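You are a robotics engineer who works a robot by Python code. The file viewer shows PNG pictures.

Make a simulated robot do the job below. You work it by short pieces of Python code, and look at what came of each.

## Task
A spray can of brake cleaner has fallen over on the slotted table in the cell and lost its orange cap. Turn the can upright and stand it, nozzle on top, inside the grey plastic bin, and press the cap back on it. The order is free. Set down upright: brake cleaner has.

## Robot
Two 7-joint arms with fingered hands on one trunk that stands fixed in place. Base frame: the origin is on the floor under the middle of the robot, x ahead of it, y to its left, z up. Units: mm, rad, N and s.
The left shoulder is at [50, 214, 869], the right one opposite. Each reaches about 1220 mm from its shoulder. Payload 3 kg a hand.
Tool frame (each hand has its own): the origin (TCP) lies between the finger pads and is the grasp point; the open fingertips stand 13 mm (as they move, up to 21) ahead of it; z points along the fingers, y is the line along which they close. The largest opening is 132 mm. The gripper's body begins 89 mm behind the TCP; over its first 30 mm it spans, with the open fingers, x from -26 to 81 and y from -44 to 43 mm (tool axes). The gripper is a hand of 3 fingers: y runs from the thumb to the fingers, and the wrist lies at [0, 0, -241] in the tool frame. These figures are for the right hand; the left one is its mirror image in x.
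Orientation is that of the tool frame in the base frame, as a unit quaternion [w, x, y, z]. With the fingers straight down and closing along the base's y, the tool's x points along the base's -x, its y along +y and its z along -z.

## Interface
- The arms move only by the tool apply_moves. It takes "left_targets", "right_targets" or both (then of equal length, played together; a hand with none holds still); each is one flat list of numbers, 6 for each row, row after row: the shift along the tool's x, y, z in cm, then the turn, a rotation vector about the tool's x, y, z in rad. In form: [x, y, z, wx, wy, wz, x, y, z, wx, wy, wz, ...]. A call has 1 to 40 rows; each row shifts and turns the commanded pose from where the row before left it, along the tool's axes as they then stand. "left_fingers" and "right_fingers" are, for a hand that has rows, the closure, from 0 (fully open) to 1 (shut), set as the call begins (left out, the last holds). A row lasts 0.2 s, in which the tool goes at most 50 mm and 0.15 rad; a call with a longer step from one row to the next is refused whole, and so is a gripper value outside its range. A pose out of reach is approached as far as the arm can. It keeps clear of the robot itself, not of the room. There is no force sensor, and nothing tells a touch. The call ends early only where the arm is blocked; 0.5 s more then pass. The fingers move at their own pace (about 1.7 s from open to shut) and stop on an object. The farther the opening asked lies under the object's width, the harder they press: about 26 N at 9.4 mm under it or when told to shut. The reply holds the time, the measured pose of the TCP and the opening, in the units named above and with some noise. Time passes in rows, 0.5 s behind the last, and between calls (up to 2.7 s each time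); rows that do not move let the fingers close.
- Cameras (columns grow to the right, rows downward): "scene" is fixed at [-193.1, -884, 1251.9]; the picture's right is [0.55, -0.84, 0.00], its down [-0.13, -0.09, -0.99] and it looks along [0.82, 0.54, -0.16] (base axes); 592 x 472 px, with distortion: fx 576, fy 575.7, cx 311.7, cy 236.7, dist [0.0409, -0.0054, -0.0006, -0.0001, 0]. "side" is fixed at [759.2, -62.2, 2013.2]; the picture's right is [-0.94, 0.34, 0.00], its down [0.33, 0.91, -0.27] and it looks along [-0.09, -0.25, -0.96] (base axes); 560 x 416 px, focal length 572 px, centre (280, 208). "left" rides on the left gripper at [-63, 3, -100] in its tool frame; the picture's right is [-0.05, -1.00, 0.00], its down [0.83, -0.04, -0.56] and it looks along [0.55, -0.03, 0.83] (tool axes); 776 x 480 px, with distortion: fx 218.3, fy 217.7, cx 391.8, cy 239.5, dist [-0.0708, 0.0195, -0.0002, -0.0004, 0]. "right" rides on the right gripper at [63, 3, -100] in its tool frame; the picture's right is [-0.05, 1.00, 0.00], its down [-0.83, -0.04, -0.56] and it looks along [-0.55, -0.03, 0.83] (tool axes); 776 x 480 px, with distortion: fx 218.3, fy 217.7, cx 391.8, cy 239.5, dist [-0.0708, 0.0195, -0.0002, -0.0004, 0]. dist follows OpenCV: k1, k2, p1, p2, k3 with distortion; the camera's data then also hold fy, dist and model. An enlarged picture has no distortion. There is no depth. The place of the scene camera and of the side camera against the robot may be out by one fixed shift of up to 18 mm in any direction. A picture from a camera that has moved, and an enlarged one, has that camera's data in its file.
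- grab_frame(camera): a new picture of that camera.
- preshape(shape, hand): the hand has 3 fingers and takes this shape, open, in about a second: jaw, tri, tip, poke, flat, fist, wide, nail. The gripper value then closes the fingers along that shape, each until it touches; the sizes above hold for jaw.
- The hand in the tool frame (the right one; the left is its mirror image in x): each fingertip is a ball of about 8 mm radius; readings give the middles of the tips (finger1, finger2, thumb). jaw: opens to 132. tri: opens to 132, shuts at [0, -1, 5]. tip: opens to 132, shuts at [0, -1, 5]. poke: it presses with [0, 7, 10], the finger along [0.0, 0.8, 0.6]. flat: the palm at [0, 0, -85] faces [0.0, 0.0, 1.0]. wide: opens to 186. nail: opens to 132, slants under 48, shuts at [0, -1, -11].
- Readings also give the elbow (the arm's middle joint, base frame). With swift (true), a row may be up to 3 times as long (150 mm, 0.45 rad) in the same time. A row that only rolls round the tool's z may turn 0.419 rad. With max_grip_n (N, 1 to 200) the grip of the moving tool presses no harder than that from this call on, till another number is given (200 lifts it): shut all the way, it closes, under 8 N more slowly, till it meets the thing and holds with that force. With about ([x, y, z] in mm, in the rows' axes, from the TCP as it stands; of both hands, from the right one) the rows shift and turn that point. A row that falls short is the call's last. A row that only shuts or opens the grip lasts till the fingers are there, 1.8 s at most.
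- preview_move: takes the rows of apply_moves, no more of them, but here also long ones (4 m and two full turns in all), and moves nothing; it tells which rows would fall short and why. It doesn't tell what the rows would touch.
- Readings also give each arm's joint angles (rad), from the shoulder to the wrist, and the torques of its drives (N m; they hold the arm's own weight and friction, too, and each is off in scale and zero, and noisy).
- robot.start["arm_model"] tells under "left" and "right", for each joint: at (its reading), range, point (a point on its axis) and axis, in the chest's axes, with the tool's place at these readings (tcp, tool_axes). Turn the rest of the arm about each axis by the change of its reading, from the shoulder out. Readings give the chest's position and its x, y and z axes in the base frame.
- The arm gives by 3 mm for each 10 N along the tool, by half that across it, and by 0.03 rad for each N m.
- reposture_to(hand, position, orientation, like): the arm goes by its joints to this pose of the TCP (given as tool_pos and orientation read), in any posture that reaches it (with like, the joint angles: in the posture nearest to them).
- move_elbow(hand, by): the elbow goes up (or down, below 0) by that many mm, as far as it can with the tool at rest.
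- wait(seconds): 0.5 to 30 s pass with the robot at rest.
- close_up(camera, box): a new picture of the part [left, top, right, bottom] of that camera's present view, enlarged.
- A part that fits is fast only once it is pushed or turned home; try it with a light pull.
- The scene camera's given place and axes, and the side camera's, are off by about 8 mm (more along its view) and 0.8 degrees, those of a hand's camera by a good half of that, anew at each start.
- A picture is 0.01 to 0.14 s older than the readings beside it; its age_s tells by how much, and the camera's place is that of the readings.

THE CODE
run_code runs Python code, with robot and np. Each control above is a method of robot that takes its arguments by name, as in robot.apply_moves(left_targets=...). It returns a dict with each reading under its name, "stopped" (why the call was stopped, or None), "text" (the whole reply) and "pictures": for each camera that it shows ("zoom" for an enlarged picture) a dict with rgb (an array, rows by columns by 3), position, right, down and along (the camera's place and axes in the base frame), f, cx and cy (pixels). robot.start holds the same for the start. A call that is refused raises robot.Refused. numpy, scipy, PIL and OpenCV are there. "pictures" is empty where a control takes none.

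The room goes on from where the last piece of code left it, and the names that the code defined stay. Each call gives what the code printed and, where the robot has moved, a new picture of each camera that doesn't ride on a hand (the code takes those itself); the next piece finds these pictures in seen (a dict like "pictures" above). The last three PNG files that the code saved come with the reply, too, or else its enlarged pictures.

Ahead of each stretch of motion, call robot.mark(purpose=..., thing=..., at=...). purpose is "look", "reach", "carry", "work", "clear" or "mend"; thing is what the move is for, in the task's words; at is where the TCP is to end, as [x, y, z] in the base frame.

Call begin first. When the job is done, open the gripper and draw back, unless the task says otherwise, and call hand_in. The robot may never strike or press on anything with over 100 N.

Request:
begin()

```text
The code runs in /workdir/runs/start0.
time: 0.0
left_tool_pos: [434.5, 48.4, 1238.0]
left_orientation: [0.001, 0.171, 0.985, 0.001]
left_opening: 132.2
left_shape: jaw
left_fingertips: [[-11.2, 73.7, 3.9], [10.9, 74.6, 5.5], [-0.1, -75.1, 3.8]]
left_joint angles: [-0.354, 0.037, -0.026, 0.269, 0.058, 0.651, 1.607]
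left_joint torques: [0.27, -10.55, 1.04, -4.48, 0.01, -0.02, -0.04]
left_elbow: [201.8, 138.7, 1508.7]
right_tool_pos: [287.6, -328.6, 1239.4]
right_orientation: [0.0, 0.17, 0.985, 0.0]
right_opening: 131.8
right_shape: jaw
right_fingertips: [[11.7, 73.9, 5.5], [-12.6, 73.8, 5.5], [0.5, -75.0, 3.6]]
right_joint angles: [0.394, -0.094, 0.024, 0.377, -0.051, 0.639, -1.627]
right_joint torques: [0.24, -3.46, -0.07, -6.13, 0.04, 0.09, 0.07]
right_elbow: [57.0, -230.3, 1513.8]
chest position: [-0.0, -0.2, 953.5]
chest axes: [[1.0, 0.0, 0.0], [0.0, 1.0, 0.0], [0.0, 0.0, 1.0]]
at 0 s; pictures: scene, side
```

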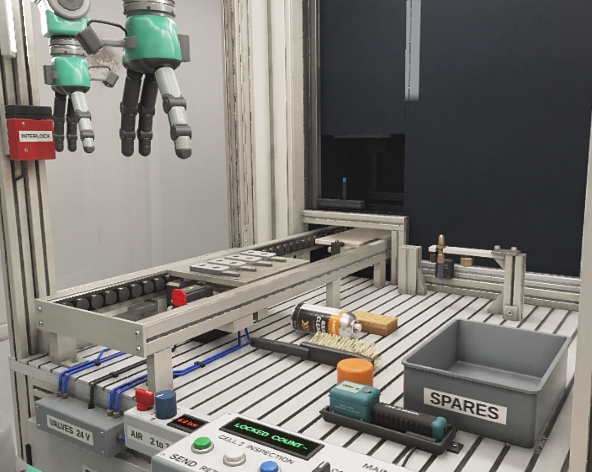

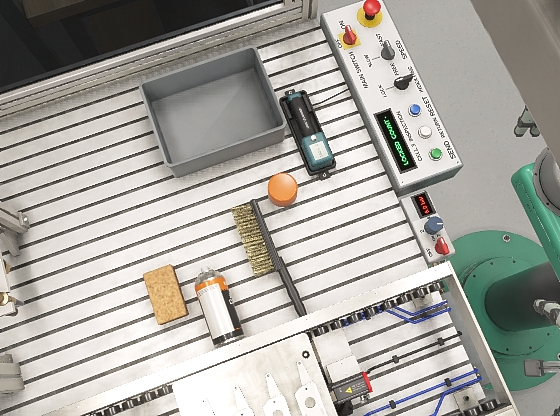

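```python
import json, pprint
from PIL import Image
s=robot.start
print(s.keys())
pprint.pprint(s['arm_model'])
for k,v in s['pictures'].items():
    print(k,{a:b for a,b in v.items() if a!='rgb'})
z1=robot.close_up(camera='side',box=[130,240,270,360])
z2=robot.close_up(camera='scene',box=[270,280,420,400])
z3=robot.close_up(camera='side',box=[120,30,340,220])
print(z1['text'])
```

```text
dict_keys(['stopped', 'text', 'time', 'left_tool_pos', 'left_orientation', 'left_opening', 'left_shape', 'left_fingertips', 'left_joint angles', 'left_joint torques', 'left_elbow', 'right_tool_pos', 'right_orientation', 'right_opening', 'right_shape', 'right_fingertips', 'right_joint angles', 'right_joint torques', 'right_elbow', 'chest position', 'chest axes', 'pictures', 'arm_model'])
{'left': {'at': [-0.3543, 0.037, -0.02653, 0.2693, 0.0569, 0.65101, 1.6078],
          'axis': [[0.0, 0.0, 1.0],
                   [1.0407, 2.8137, 0.0],
                   [-1.8643, 0.6895, 0.2212],
                   [1.4076, 3.7382, 0.2108],
                   [-0.8613, 0.3453, -0.3728],
                   [1.1165, 2.7845, -0.0001],
                   [0.0, 0.0, 1.0]],
          'point': [[50.0, 213.8, -85.0],
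                    [57.9, 210.8, 151.3],
                    [72.9, 203.1, 301.8],
                    [201.6, 140.5, 553.4],
                    [266.9, 114.3, 581.7],
                    [433.6, 47.5, 525.7],
                    [433.6, 47.5, 465.7]],
          'range': [[-2.46091, 2.46091],
                    [-0.41888, 0.64577],
                    [-0.62832, 0.62832],
                    [-0.29671, 0.64577],
                    [-2.86234, 2.86234],
                    [-0.68068, 0.68068],
                    [-3.00197, 3.00197]],
          'slides': [False, False, False, False, False, False, False],
          'tcp': [433.6, 47.4, 284.3],
          'tool_axes': [[-0.9413, 0.3376, 0.0],
                        [0.3376, 0.9413, 0.0],
                        [0.0, 0.0, -1.0]]},
 'right': {'at': [0.39375,
                  -0.09477,
                  0.02461,
                  0.37751,
                  -0.05009,
                  0.63862,
                  -1.62612],
           'axis': [[0.0, 0.0, -1.0],
                    [1.1509, 2.7705, 0.0],
                    [1.7728, -0.7365, 0.5612],
                    [1.4817, 3.7106, 0.1888],
                    [0.8679, -0.3638, 0.3383],
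                    [1.1596, 2.7668, 0.0003],
                    [-0.0001, 0.0002, -1.0]],
           'point': [[50.0, -213.7, -85.0],
                     [30.2, -205.5, 149.8],
                     [-9.8, -190.9, 295.2],
                     [56.9, -231.1, 560.7],
                     [122.7, -258.7, 586.4],
                     [288.0, -327.9, 525.8],
                     [288.0, -327.9, 465.8]],
           'range': [[-2.46091, 2.46091],
                     [-0.41888, 0.64577],
                     [-0.62832, 0.62832],
                     [-0.29671, 0.64577],
                     [-2.86234, 2.86234],
                     [-0.68068, 0.68068],
                     [-3.00197, 3.00197]],
           'slides': [False, False, False, False, False, False, False],
           'tcp': [288.0, -327.9, 284.4],
           'tool_axes': [[-0.9423, 0.3349, 0.0002],
                         [0.3349, 0.9423, 0.0001],
                         [-0.0001, 0.0002, -1.0]]}}
scene {'position': array([-193.1, -884. , 1251.9]), 'right': array([ 0.5501, -0.8351,  0.    ]), 'down': array([-0.1321, -0.087 , -0.9874]), 'along': array([ 0.8246,  0.5431, -0.1582]), 'f': 576.0, 'cx': 311.7, 'cy': 236.7, 'fy': 575.7, 'dist': array([ 0.0409, -0.0054, -0.0006, -0.0001,  0.    ]), 'model': 'radial', 'age_s': 0.113}
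right {'position': array([ 229.5, -303.5, 1338.3]), 'right': array([3.837e-01, 9.235e-01, 4.000e-04]), 'down': array([ 0.7671, -0.319 ,  0.5566]), 'along': array([ 0.5142, -0.2132, -0.8308]), 'f': 218.3, 'cx': 391.8, 'cy': 239.5, 'fy': 217.7, 'dist': array([-0.0708,  0.0195, -0.0002, -0.0004,  0.    ]), 'model': 'radial', 'age_s': 0.126}
left {'position': array([ 492.7,   27.9, 1337.3]), 'right': array([-2.888e-01, -9.574e-01,  9.000e-04]), 'down': array([-0.7955,  0.2405,  0.5562]), 'along': array([-0.5326,  0.1599, -0.8311]), 'f': 218.3, 'cx': 391.8, 'cy': 239.5, 'fy': 217.7, 'dist': array([-0.0708,  0.0195, -0.0002, -0.0004,  0.    ]), 'model': 'radial', 'age_s': 0.133}
side {'position': array([ 759.2,  -62.2, 2013.2]), 'right': array([-0.9407,  0.3392,  0.    ]), 'down': array([ 0.3269,  0.9067, -0.2664]), 'along': array([-0.0904, -0.2506, -0.9639]), 'f': 571.5, 'cx': 280.0, 'cy': 208.0, 'age_s': 0.136}
3.47 times; it has an f, cx and cy of its own
at 0 s; pictures: 002_zoom.png, 003_zoom.png, 004_zoom.png
```

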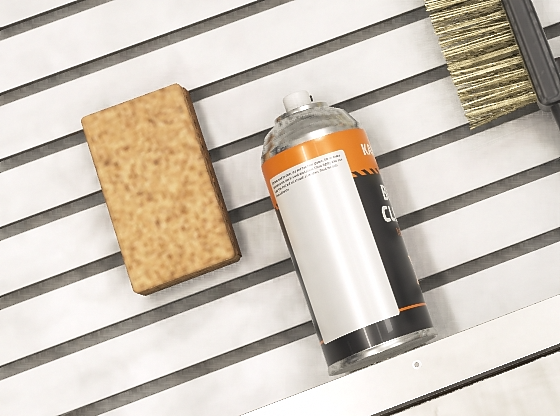

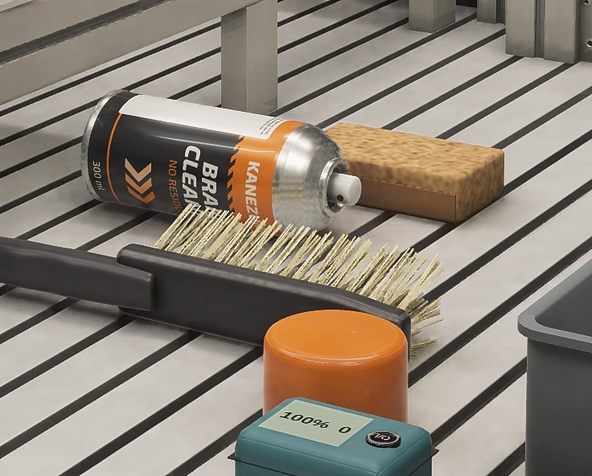

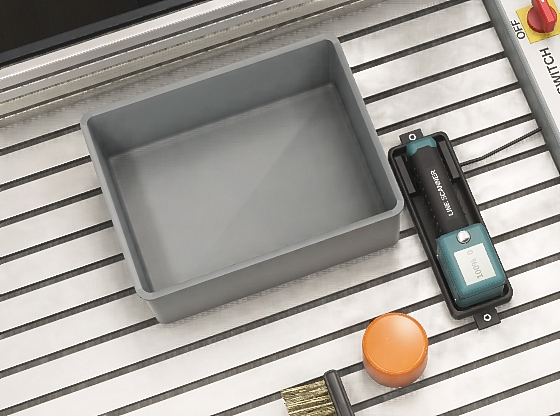

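```python
import cv2
from scipy.spatial.transform import Rotation as Rot
def ray(p,u,v):
    fx=p['f']; fy=p.get('fy',fx)
    if p.get('dist') is not None and np.any(p['dist']):
        K=np.array([[fx,0,p['cx']],[0,fy,p['cy']],[0,0,1.]])
        x,y=cv2.undistortPointsIter(np.array([[[u,v]]],float),K,np.array(p['dist'],float),None,None,(3,100,1e-9))[0,0]
    else:
        x,y=(u-p['cx'])/fx,(v-p['cy'])/fy
    d=x*np.array(p['right'])+y*np.array(p['down'])+np.array(p['along'])
    return np.array(p['position'],float),d/np.linalg.norm(d)
def proj(p,X):
    X=np.atleast_2d(np.array(X,float))-p['position']
    x=X@p['right']/(X@p['along']); y=X@p['down']/(X@p['along'])
    if p.get('dist') is not None and np.any(p['dist']):
        k1,k2,p1,p2,k3=p['dist']; r2=x*x+y*y; c=1+k1*r2+k2*r2*r2+k3*r2**3
        x,y=x*c+2*p1*x*y+p2*(r2+2*x*x), y*c+p1*(r2+2*y*y)+2*p2*x*y
    return np.stack([p['f']*x+p['cx'],p.get('fy',p['f'])*y+p['cy']],1)
def tri(*obs):
    A=np.zeros((3,3));b=np.zeros(3);rs=[]
    for p,u,v in obs:
        o,d=ray(p,u,v);M=np.eye(3)-np.outer(d,d);A+=M;b+=M@o;rs.append((o,M))
    X=np.linalg.solve(A,b)
    return X.round(1),[round(float(np.linalg.norm(M@(X-o))),1) for o,M in rs]
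def onz(p,u,v,z):
    o,d=ray(p,u,v);return (o+d*(z-o[2])/d[2]).round(1)
def save(p,name,sc=1):
    im=Image.fromarray(np.array(p['rgb'],np.uint8))
    if sc!=1: im=im.resize((int(im.width*sc),int(im.height*sc)),Image.LANCZOS)
    im.save(name)
L0=robot.grab_frame(camera='left')['pictures']['left'];R0=robot.grab_frame(camera='right')['pictures']['right']
save(L0,'L0.png',1.5);save(R0,'R0.png',1.5)
Z1,Z2,Z3=[z['pictures']['zoom'] for z in (z1,z2,z3)]
print(tri((Z1,296,96),(Z2,356,190)))
print(tri((Z3,396,342),(Z2,336,336)))
print(tri((Z1,81,118),(Z2,503,151)))
print(tri((Z1,179,84),(Z2,457,171)))
```

```text
(array([ 845.5, -307.3,  862.6]), [14.1, 14.1])
(array([ 636.9, -412.5,  872.1]), [12.8, 12.8])
(array([ 967.7, -338.3,  857.6]), [13.2, 13.2])
(array([ 907.6, -337.6,  861.6]), [13.8, 13.8])
at 0 s; pictures: L0.png, R0.png
```

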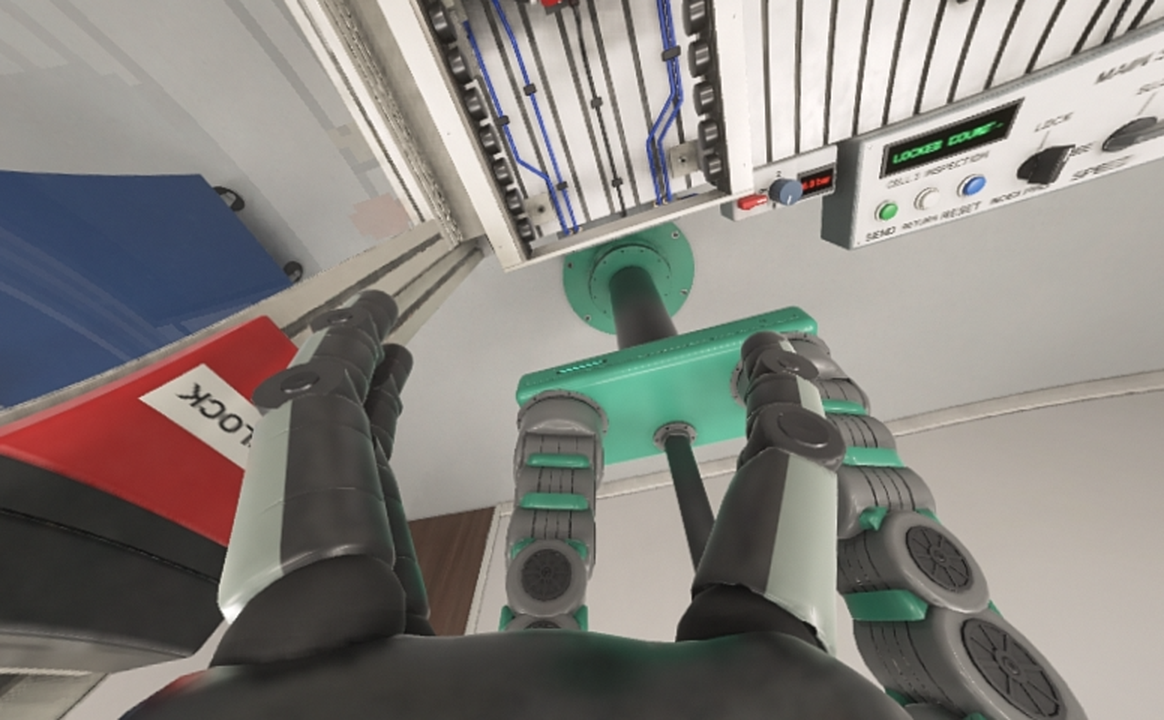

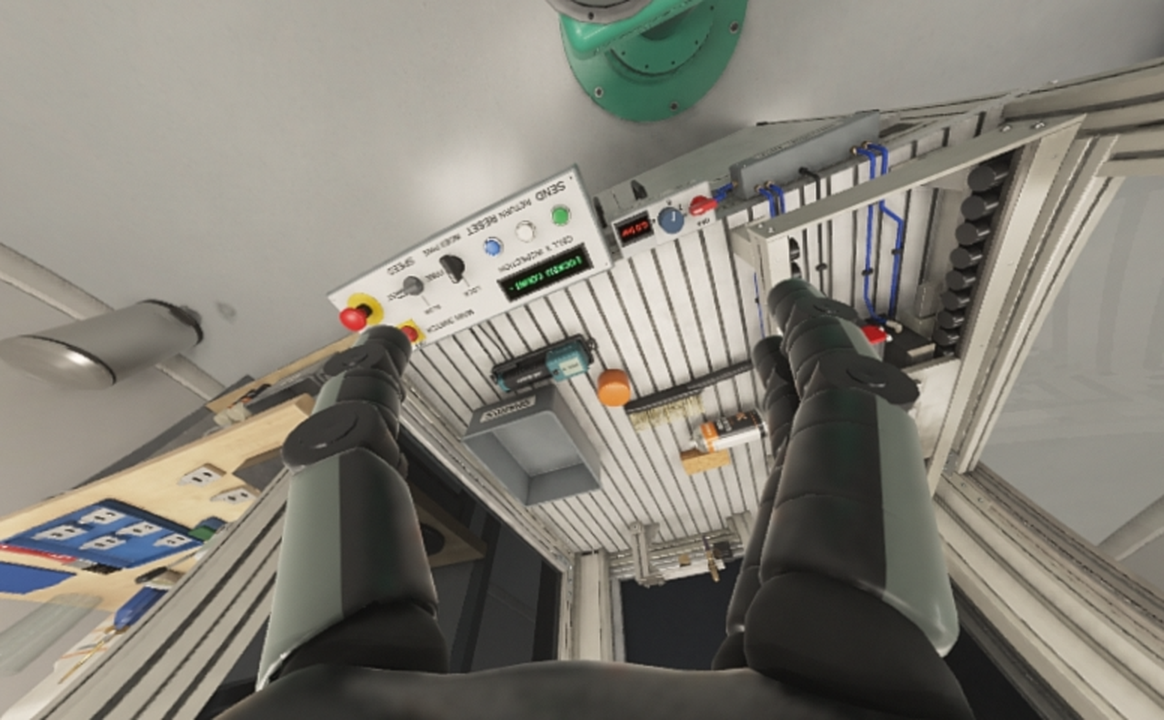

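```python
ZS={}
def zoom(cam,box,name,sc=1.5):
    p=robot.close_up(camera=cam,box=box)['pictures']['zoom'];ZS[name]=p;save(p,name+'.png',sc);return p
a=zoom('right',[300,205,530,347],'ra')
b=zoom('right',[210,90,500,250],'rb')
c=zoom('scene',[0,60,220,200],'sa',2)
for p in (a,b,c): print(p['rgb'].shape,p['f'],p['cx'],p['cy'])
```

```text
(481, 776, 3) 709.3 306.9 115.7
(481, 776, 3) 553.2 488.9 428.1
(476, 592, 3) 1572.3 840.8 527.5
at 0 s; pictures: ra.png, rb.png, sa.png
```

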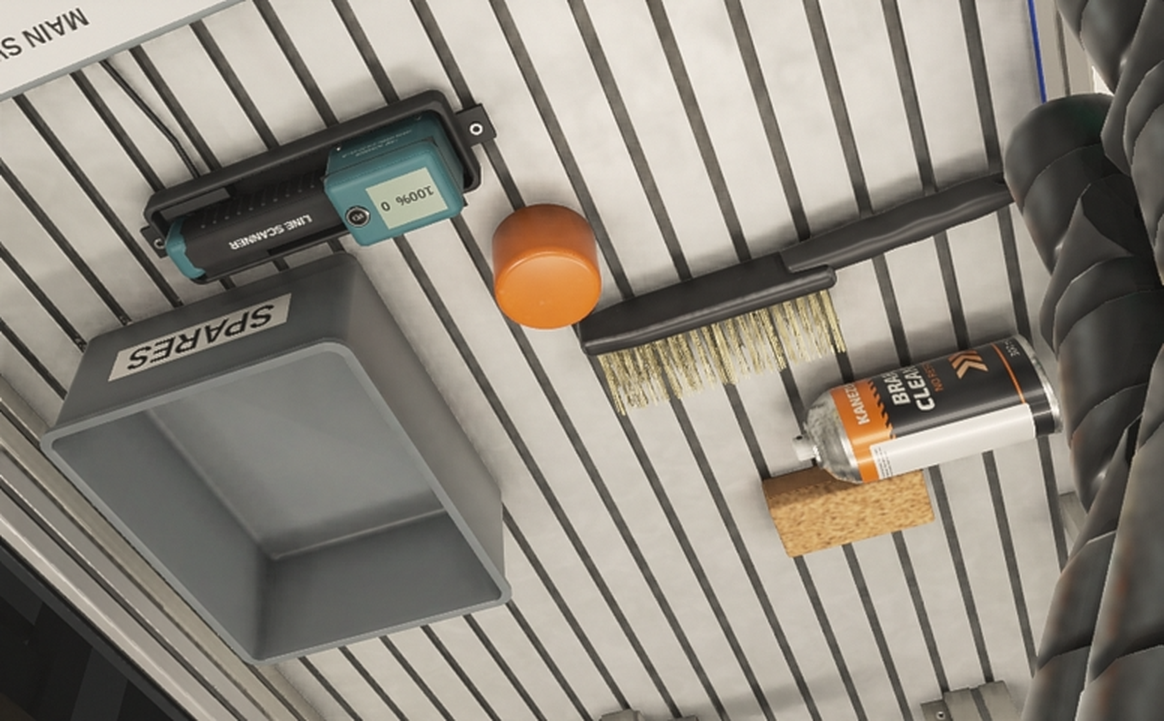

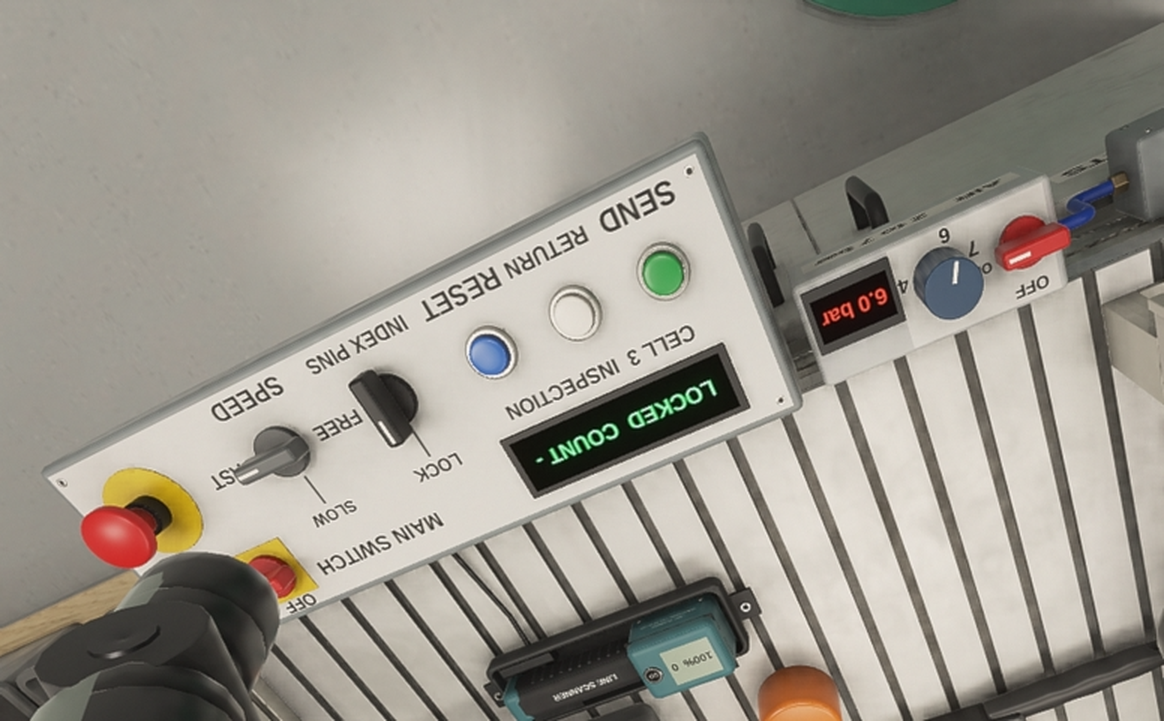

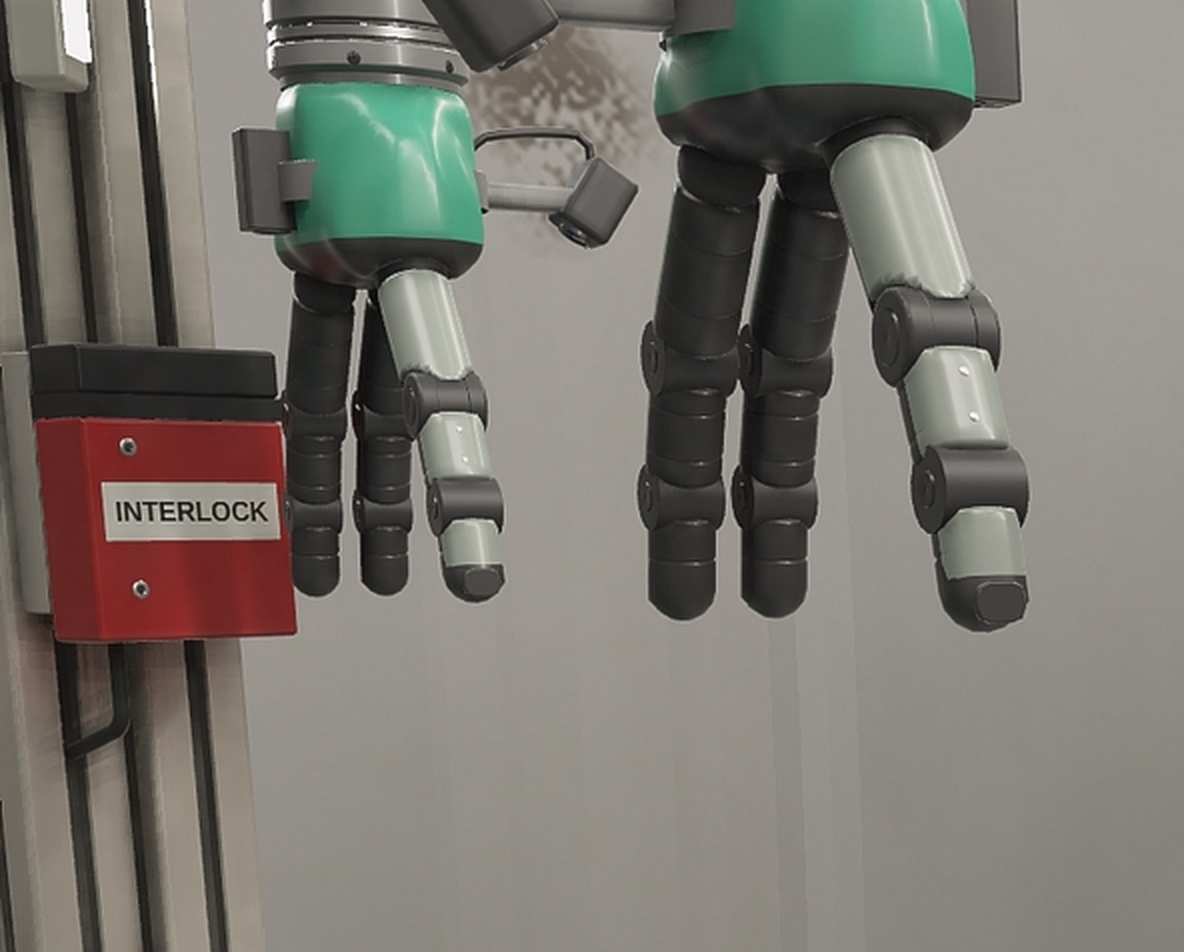

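```python
zoom('scene',[100,340,350,472],'sb',2)
zoom('scene',[310,290,590,472],'sc',2)
zoom('side',[270,0,500,270],'da',2)
```

```text
at 0 s; pictures: sb.png, sc.png, da.png
```

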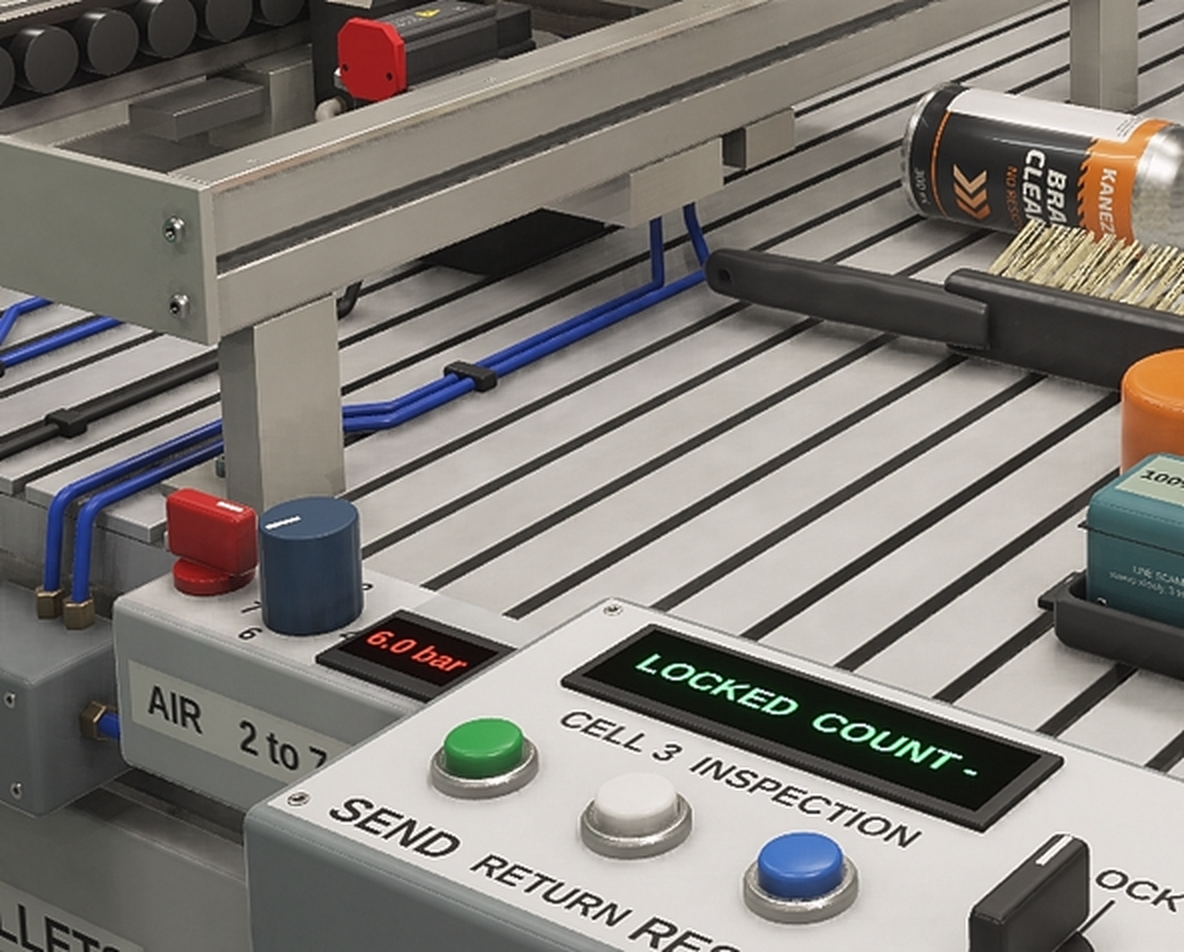

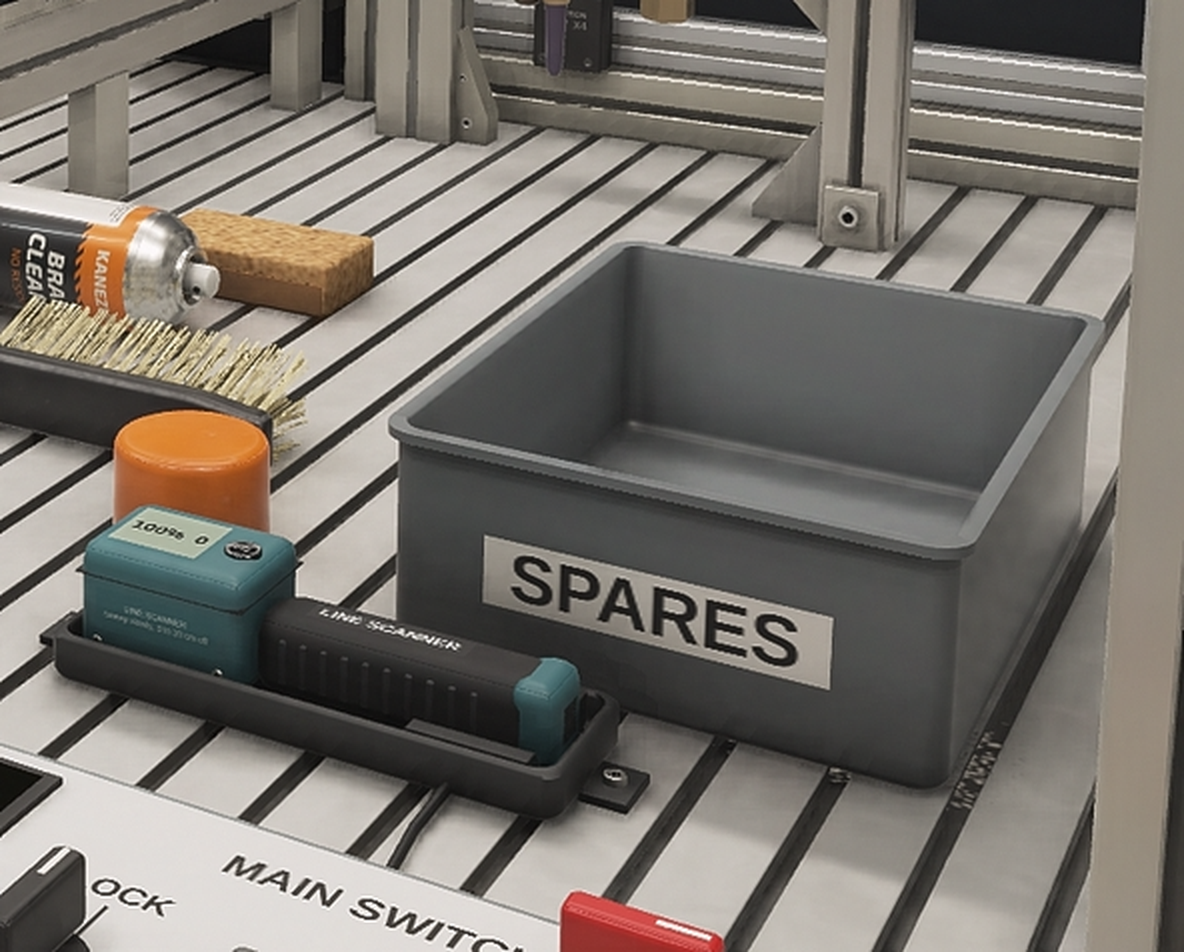

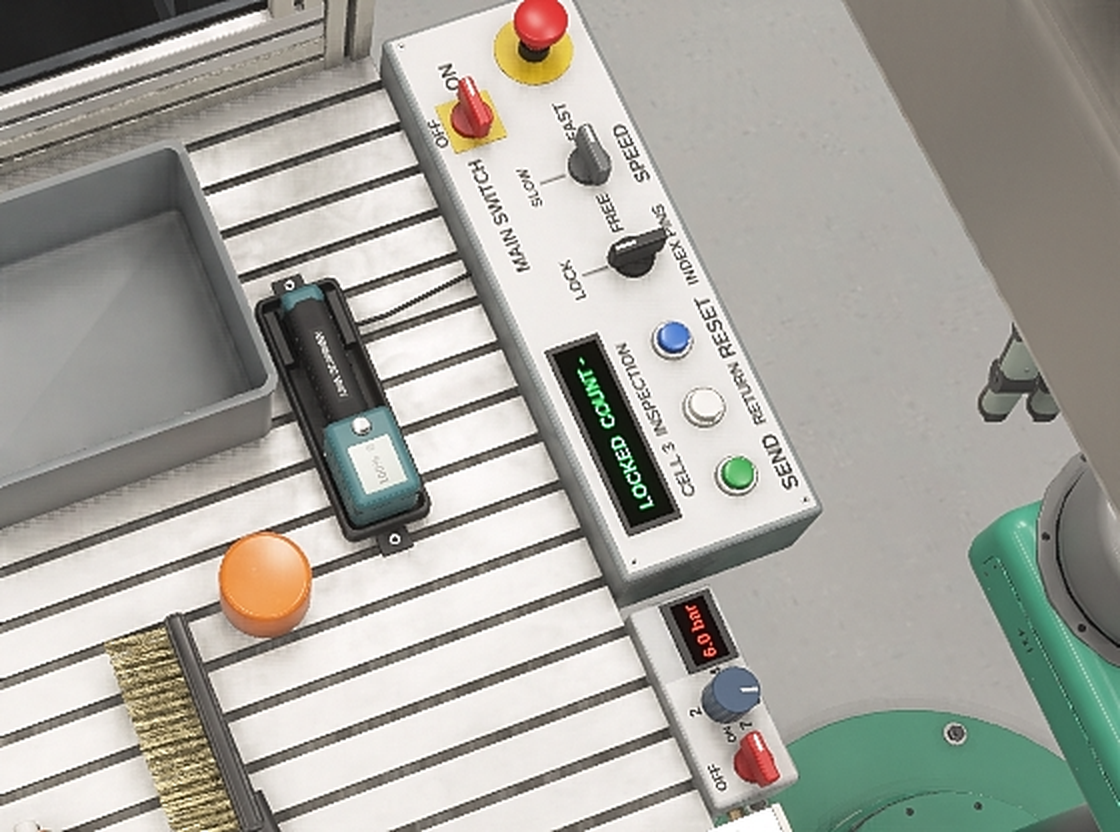

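```python
zoom('left',[450,20,776,200],'la',1.5)
zoom('scene',[20,190,420,400],'sd',2)
zoom('side',[130,180,460,416],'db',2)
```

```text
at 0 s; pictures: la.png, sd.png, db.png
```

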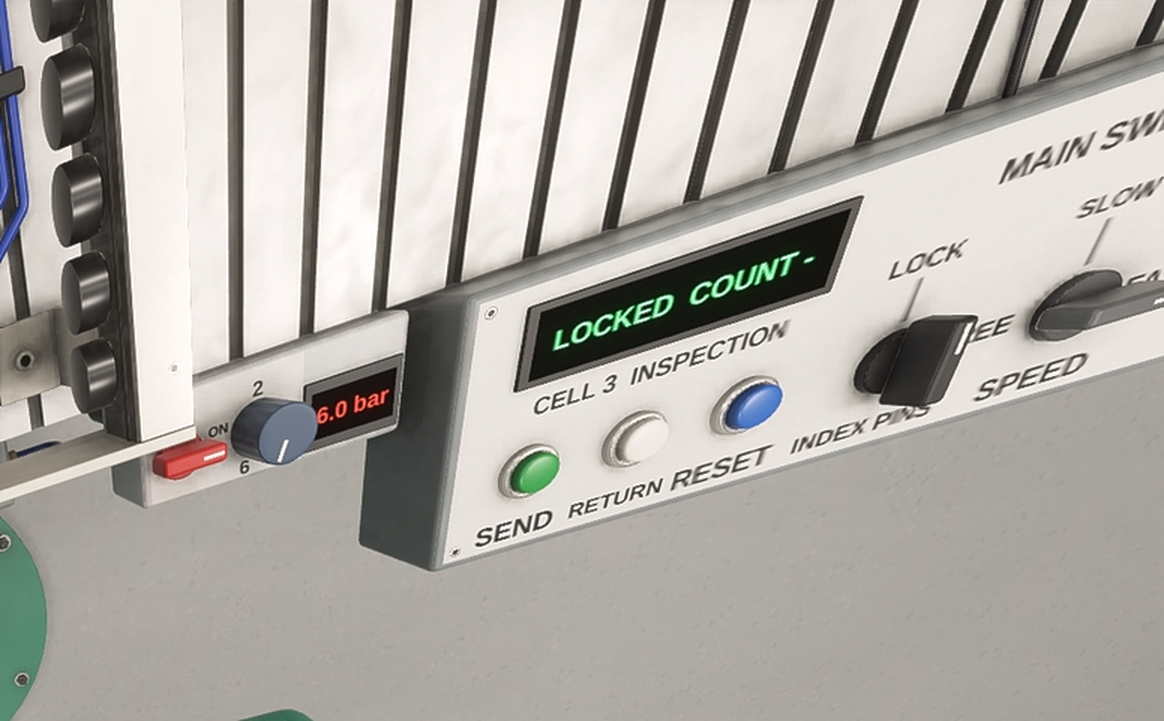

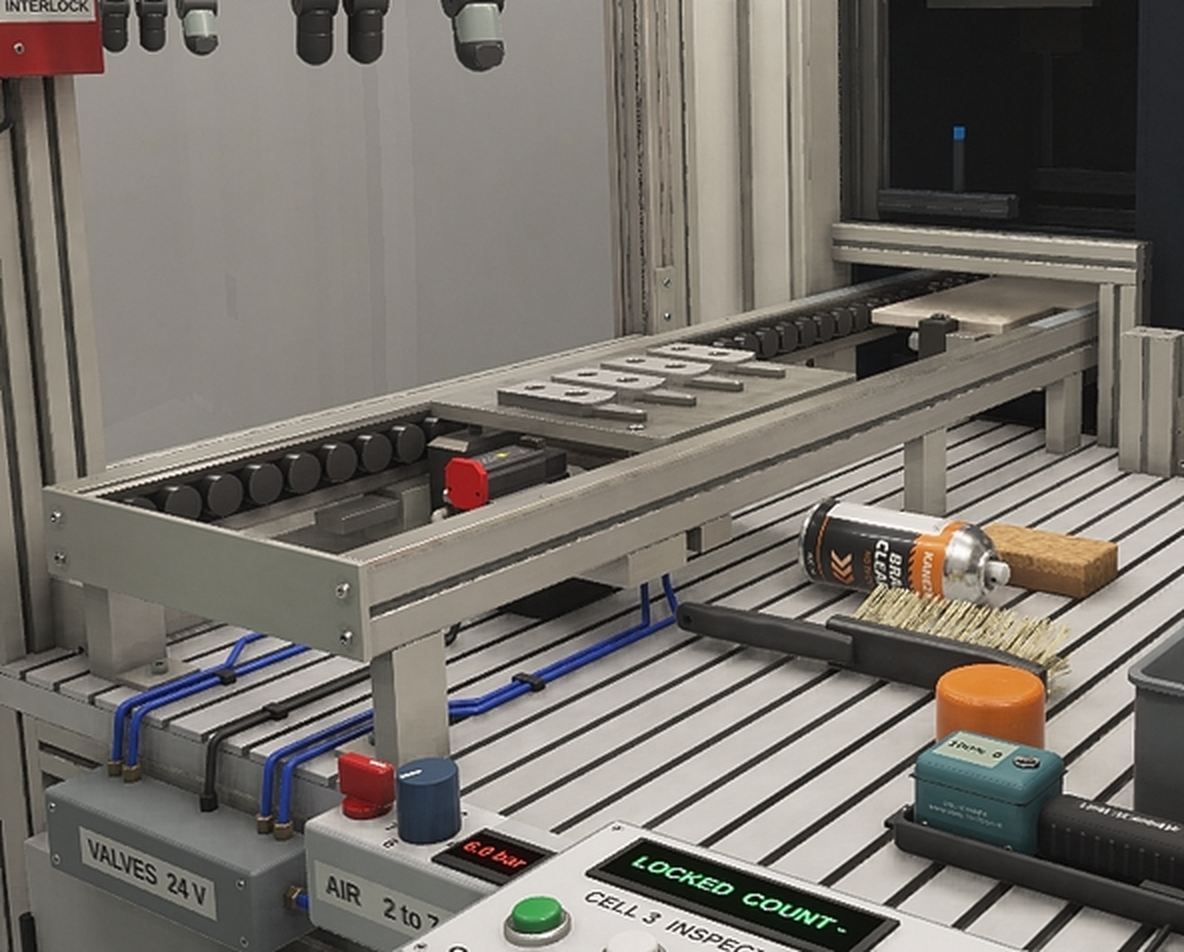

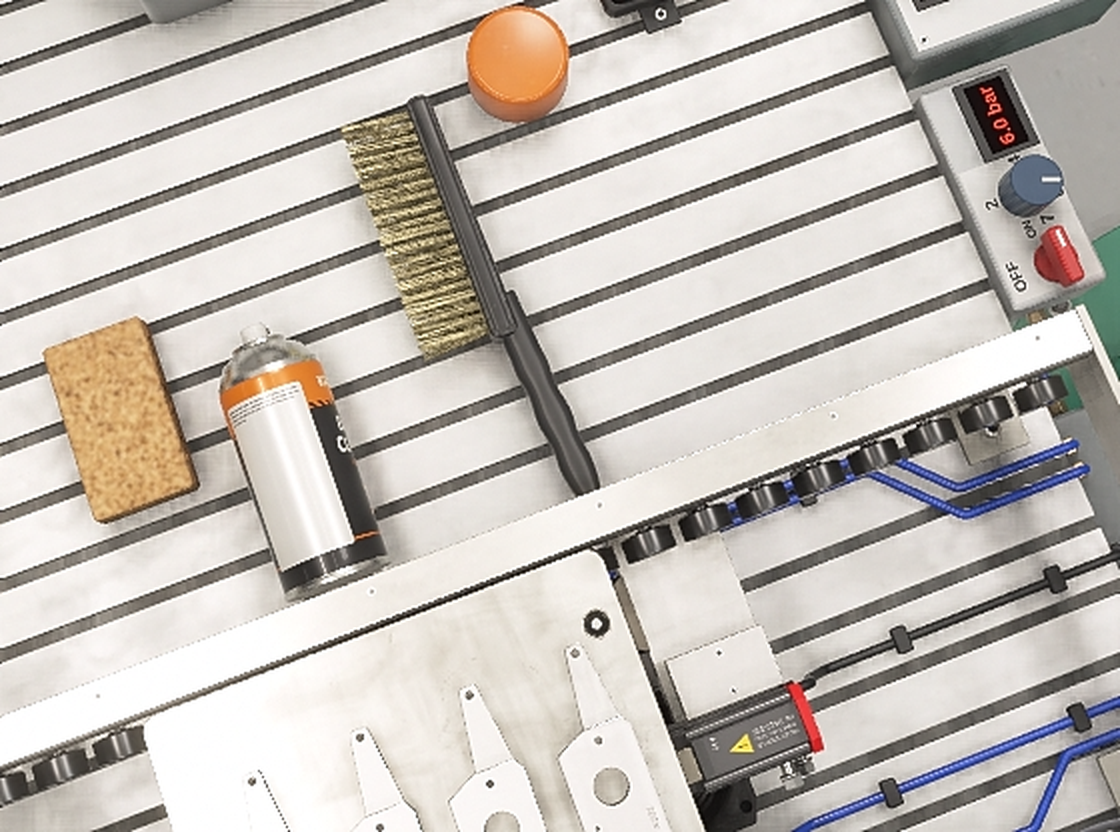

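```python
from scipy.optimize import least_squares
def Rq(q): return Rot.from_quat([q[1],q[2],q[3],q[0]]).as_matrix()
SC={'ra':1.5,'rb':1.5,'la':1.5,'sa':2,'sb':2,'sc':2,'sd':2,'da':2,'db':2,'Z1':1,'Z2':1,'Z3':1}
CAM={'ra':'right','rb':'right','la':'left','sa':'scene','sb':'scene','sc':'scene','sd':'scene','da':'side','db':'side','Z1':'side','Z2':'scene','Z3':'side'}
ZS.update(Z1=Z1,Z2=Z2,Z3=Z3)
OBS={
'scrA':dict(rb=(689,171),sb=(297,798),da=(805,499),la=(455,552)),
'scrB':dict(rb=(780,400),sb=(613,609),da=(634,562),la=(491,313)),
'green':dict(rb=(662,272),sb=(484,739),da=(738,471),la=(536,470)),
'blue':dict(rb=(489,354),sb=(800,853),da=(674,336),la=(756,404)),
'dTL':dict(rb=(749,406),sb=(651,624),da=(630,534),la=(528,308)),
'dTR':dict(rb=(534,497),sb=(1063,757),da=(545,350),la=(862,196)),
'dBL':dict(rb=(724,343),sb=(561,681),da=(680,517),la=(515,391)),
'dBR':dict(rb=(500,441),sb=(983,825),da=(597,333),la=(831,289)),
'scrC':dict(rb=(62,483),),
'ss1':dict(ra=(476,129),da=(395,539)),
'ss2':dict(ra=(159,243),da=(289,285),sc=(616,773)),
'sbtn':dict(ra=(357,216),sc=(243,547),da=(362,424)),
'cap':dict(ra=(546,291),sc=(191,434),db=(518,54)),
'noz':dict(ra=(797,449),Z2=(356,190),Z1=(296,98)),
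'sp1':dict(ra=(789,556),Z2=(503,151),Z1=(81,118)),
'lTL':dict(ra=(285,322),sc=(484,535)),'lBL':dict(ra=(291,293),sc=(483,601)),
'lTR':dict(ra=(108,381),sc=(832,617)),'lBR':dict(ra=(120,350),sc=(831,690)),
'palhole':dict(db=(597,623),sd=(637,427)),
'knobw':dict(rb=(956,272),sb=(283,522),la=(284,450),db=(1051,179)),
}
del OBS['scrC']
def tips(r,h):
    return np.array(r[h+'_tool_pos'])+np.array(r[h+'_fingertips'])@Rq(r[h+'_orientation']).T
tr,tl=tips(s,'right'),tips(s,'left')
print(proj(ZS['sa'],tr)*2,proj(ZS['sa'],tl)*2)
KNOWN=[('sa',(681,587),tr[0]),('sa',(774,586),tr[1]),('sa',(316,574),tl[1]),('sa',(385,573),tl[0])]
cams=['scene','side','right','left']
def corr(p,cam,th):
    # th: shift (3) and rotation (3) in the camera's own axes
    q=dict(p);A=np.stack([p['right'],p['down'],p['along']],1)
    U,_,Vt=np.linalg.svd(A);A=U@Vt
    B=A@Rot.from_rotvec(th[3:6]).as_matrix()
    q['position']=np.array(p['position'])+A@th[:3];q['right'],q['down'],q['along']=B.T
    return q
def px(n,uv): return (np.array(uv,float)+0.5)/SC[n]-0.5
def bundle(extra=None,verbose=True):
    global TH,PT
    names=list(OBS)
    X0=[tri(*[(ZS[n],*px(n,uv)) for n,uv in OBS[k].items()])[0] for k in names]
    x0=np.r_[np.zeros(24),np.ravel(X0)]
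    def res(x):
        th={c:x[6*i:6*i+6] for i,c in enumerate(cams)};P=dict(zip(names,x[24:].reshape(-1,3)))
        C={n:corr(ZS[n],CAM[n],th[CAM[n]]) for n in SC}
        r=[]
        for k in names:
            for n,uv in OBS[k].items(): r+=list((proj(C[n],P[k])[0]-px(n,uv))*SC[n]/1.5)
        for n,uv,X in KNOWN: r+=list((proj(C[n],X)[0]-px(n,uv))*SC[n]/4)
        for c in cams:
            sp,sr=(12,0.009) if c in('scene','side') else (3,0.005)
            r+=list(th[c][:3]/sp)+list(th[c][3:]/sr)
        r+=[(P['ss1'][2]-P['ss2'][2])/0.5,(P['lTL'][2]-P['lTR'][2])/.5,(P['dTL'][2]-P['dTR'][2])/.5]
        if extra: r+=list(extra(P,C))
        return np.array(r)
    o=least_squares(res,x0,loss='soft_l1',x_scale='jac')
    TH={c:o.x[6*i:6*i+6] for i,c in enumerate(cams)};PT=dict(zip(names,o.x[24:].reshape(-1,3)))
    if verbose:
        for c in cams: print(c,TH[c][:3].round(1),np.degrees(TH[c][3:]).round(2))
        for k in names: print(k,PT[k].round(1),{n:((proj(cz(n),PT[k])[0]-px(n,uv))*SC[n]).round(1).tolist() for n,uv in OBS[k].items()})
        for n,uv,X in KNOWN: print(((proj(cz(n),X)[0]-px(n,uv))*SC[n]).round(1))
def cz(n): return corr(ZS[n],CAM[n],TH[CAM[n]])
bundle()
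```

```text
[[622.86021582 627.46281648]
 [722.53482583 626.0331034 ]
 [923.36136454 631.2168213 ]] [[331.20519617 602.63384237]
 [262.97476946 608.0327348 ]
 [419.88956048 610.08147619]]
scene [ -2.9   5.2 -14.1] [-0.7  -0.53  0.61]
side [-5.3 -2.2  5. ] [ 0.03 -0.11 -0.08]
right [0.6 2.7 1. ] [-0.3   0.23 -0.12]
left [ 1.3 -0.  -3.3] [0.03 0.02 0.46]
scrA [ 259.6 -338.9  845.2] {'rb': [-0.0, -1.3], 'sb': [0.6, -0.1], 'da': [0.2, 0.4], 'la': [-0.0, -0.2]}
scrB [ 390.2 -337.2  844.6] {'rb': [0.3, -0.8], 'sb': [-0.1, 0.1], 'da': [0.2, -0.3], 'la': [0.2, -0.8]}
green [ 298.8 -371.4  853.8] {'rb': [1.1, 1.9], 'sb': [-0.1, 0.6], 'da': [0.3, 0.8], 'la': [1.4, 1.9]}
blue [ 300.7 -481.4  854.4] {'rb': [0.6, 2.2], 'sb': [-0.5, 0.5], 'da': [-0.4, 0.2], 'la': [0.8, 1.0]}
dTL [ 386.4 -355.9  846.3] {'rb': [0.0, 0.0], 'sb': [-1.0, 0.1], 'da': [-0.8, 1.0], 'la': [2.7, -0.1]}
dTR [ 388.8 -505.5  846.5] {'rb': [-0.6, 0.3], 'sb': [-0.4, 0.3], 'da': [-0.2, 0.1], 'la': [-0.2, -0.4]}
dBL [ 346.5 -356.   845.6] {'rb': [-0.7, -0.5], 'sb': [0.4, -0.3], 'da': [1.6, 0.0], 'la': [-0.8, -0.9]}
dBR [ 348.4 -506.1  846.5] {'rb': [-0.6, 0.6], 'sb': [0.4, -0.5], 'da': [-0.5, -1.1], 'la': [-2.0, 0.5]}
ss1 [ 535.3 -417.5  815.2] {'ra': [-0.1, -0.4], 'da': [-0.4, 0.1]}
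ss2 [ 537.9 -630.8  815.2] {'ra': [0.0, 0.3], 'da': [0.1, -0.2], 'sc': [-0.1, 0.0]}
sbtn [ 535.7 -490.1  862.2] {'ra': [-0.8, 0.0], 'sc': [-0.0, -0.1], 'da': [-0.1, 0.9]}
cap [ 635.3 -411.9  853.9] {'ra': [1.9, 0.8], 'sc': [0.1, 0.6], 'db': [0.4, -1.1]}
noz [ 845.8 -304.4  839.6] {'ra': [-0.1, 0.1], 'Z2': [-2.2, 0.3], 'Z1': [-1.4, -0.8]}
sp1 [ 969.7 -336.   833.5] {'ra': [-0.3, 0.5], 'Z2': [0.8, -0.0], 'Z1': [1.0, 1.0]}
lTL [ 588.1 -561.4  864.2] {'ra': [0.3, -1.5], 'sc': [0.5, -0.5]}
lBL [ 588.3 -561.4  838.3] {'ra': [0.2, -0.7], 'sc': [0.3, -0.3]}
lTR [ 589.9 -685.8  864.2] {'ra': [0.2, -0.9], 'sc': [0.3, -0.4]}
lBR [ 590.8 -686.2  837.2] {'ra': [-0.2, 0.9], 'sc': [-0.3, 0.3]}
palhole [713.8 -71.6 948.6] {'db': [-0.1, -0.0], 'sd': [-0.1, 0.0]}
knobw [ 356.9 -225.   858.9] {'rb': [-0.4, -0.1], 'sb': [0.1, -0.3], 'la': [-1.1, -0.2], 'db': [0.1, -0.7]}
[-0.9  0.2]
[ 3.  -1.1]
[1.2 2.4]
[-1.2 -2.6]
at 0 s; pictures: none, as the robot has not moved
```

```python
def T(**o): return tri(*[(cz(n),*px(n,uv)) for n,uv in o.items()])
def OZ(n,uv,z): return onz(cz(n),*px(n,uv),z)
print('bin rim', T(ra=(335,342),sc=(392,422),Z3=(402,211)), T(ra=(44,441),sc=(966,551),Z3=(334,35)), T(ra=(508,600),sc=(622,242),Z3=(143,297)), T(ra=(255,663),sc=(1101,319),Z3=(81,119)))
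print('sponge bottom', T(ra=(763,480),Z2=(456,222)))
print('sponge', [OZ('Z1',u,833.5) for u in [(81,118),(179,84),(236,258),(136,295)]])
print('rail corner',T(sd=(362,564),db=(1083,308)))
print('rail edge',[OZ('db',u,945) for u in [(0,714),(287,603),(600,490),(1075,312)]])
print('brush',[OZ('db',u,825) for u in [(343,130),(425,360),(418,98),(590,490)]])
def dl(p,uv,A,d):
    o,r=ray(p,*uv);n=np.cross(r,d);n/=np.linalg.norm(n);return abs((A-o)@n)
E=[('Z1',(262,163)),('Z1',(326,364)),('Z1',(365,132)),('Z1',(433,330)),('ra',(830,390)),('ra',(1000,341)),('ra',(862,483)),('ra',(1050,434)),('Z2',(130,91)),('Z2',(295,121)),('Z2',(110,201)),('Z2',(170,212))]
def f(x):
    A=np.array([x[0],-230,x[1]]);d=np.array([np.sin(x[2]),np.cos(x[2]),0]);return [dl(cz(n),px(n,uv),A,d)-x[3] for n,uv in E]
o=least_squares(f,[845,840,0,30]);print(o.x,o.fun.round(1))
zoom('side',[185,255,260,350],'dcan',2)
zoom('right',[450,260,520,310],'rcan',1.5)
zoom('scene',[285,295,375,350],'scan',2)
SC.update(dcan=2,rcan=1.5,scan=2);CAM.update(dcan='side',rcan='right',scan='scene')
```

```text
bin rim (array([ 588.7, -523.2,  898. ]), [2.0, 1.1, 2.3]) (array([ 591.3, -724.2,  897.3]), [2.7, 2.7, 2.9]) (array([ 847.7, -519.8,  898. ]), [1.0, 2.2, 1.2]) (array([ 852.9, -720.5,  895.7]), [0.5, 0.8, 0.4])
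sponge bottom (array([ 909. , -335.4,  808. ]), [0.2, 0.2])
sponge [array([ 970.1, -336.8,  833.5]), array([ 909.1, -336.7,  833.5]), array([ 907.5, -226.7,  833.5]), array([ 968.7, -226.1,  833.5])]
rail corner (array([ 401.7, -140. ,  945. ]), [1.1, 1.1])
rail edge [array([1025., -134.,  945.]), array([ 865.6, -137.1,  945. ]), array([ 687.8, -136.4,  945. ]), array([ 406. , -138.8,  945. ])]
brush [array([ 754. , -409.9,  825. ]), array([ 752.8, -254.1,  825. ]), array([ 702.4, -413.8,  825. ]), array([ 685. , -146.3,  825. ])]
[ 8.44238551e+02  8.39869247e+02 -7.84207625e-03  3.18724142e+01] [-0.7  0.2 -0.2 -0.2 -0.6  0.3  0.2 -0.   0.4 -0.1  0.8 -0.1]
at 0 s; pictures: dcan.png, rcan.png, scan.png
```

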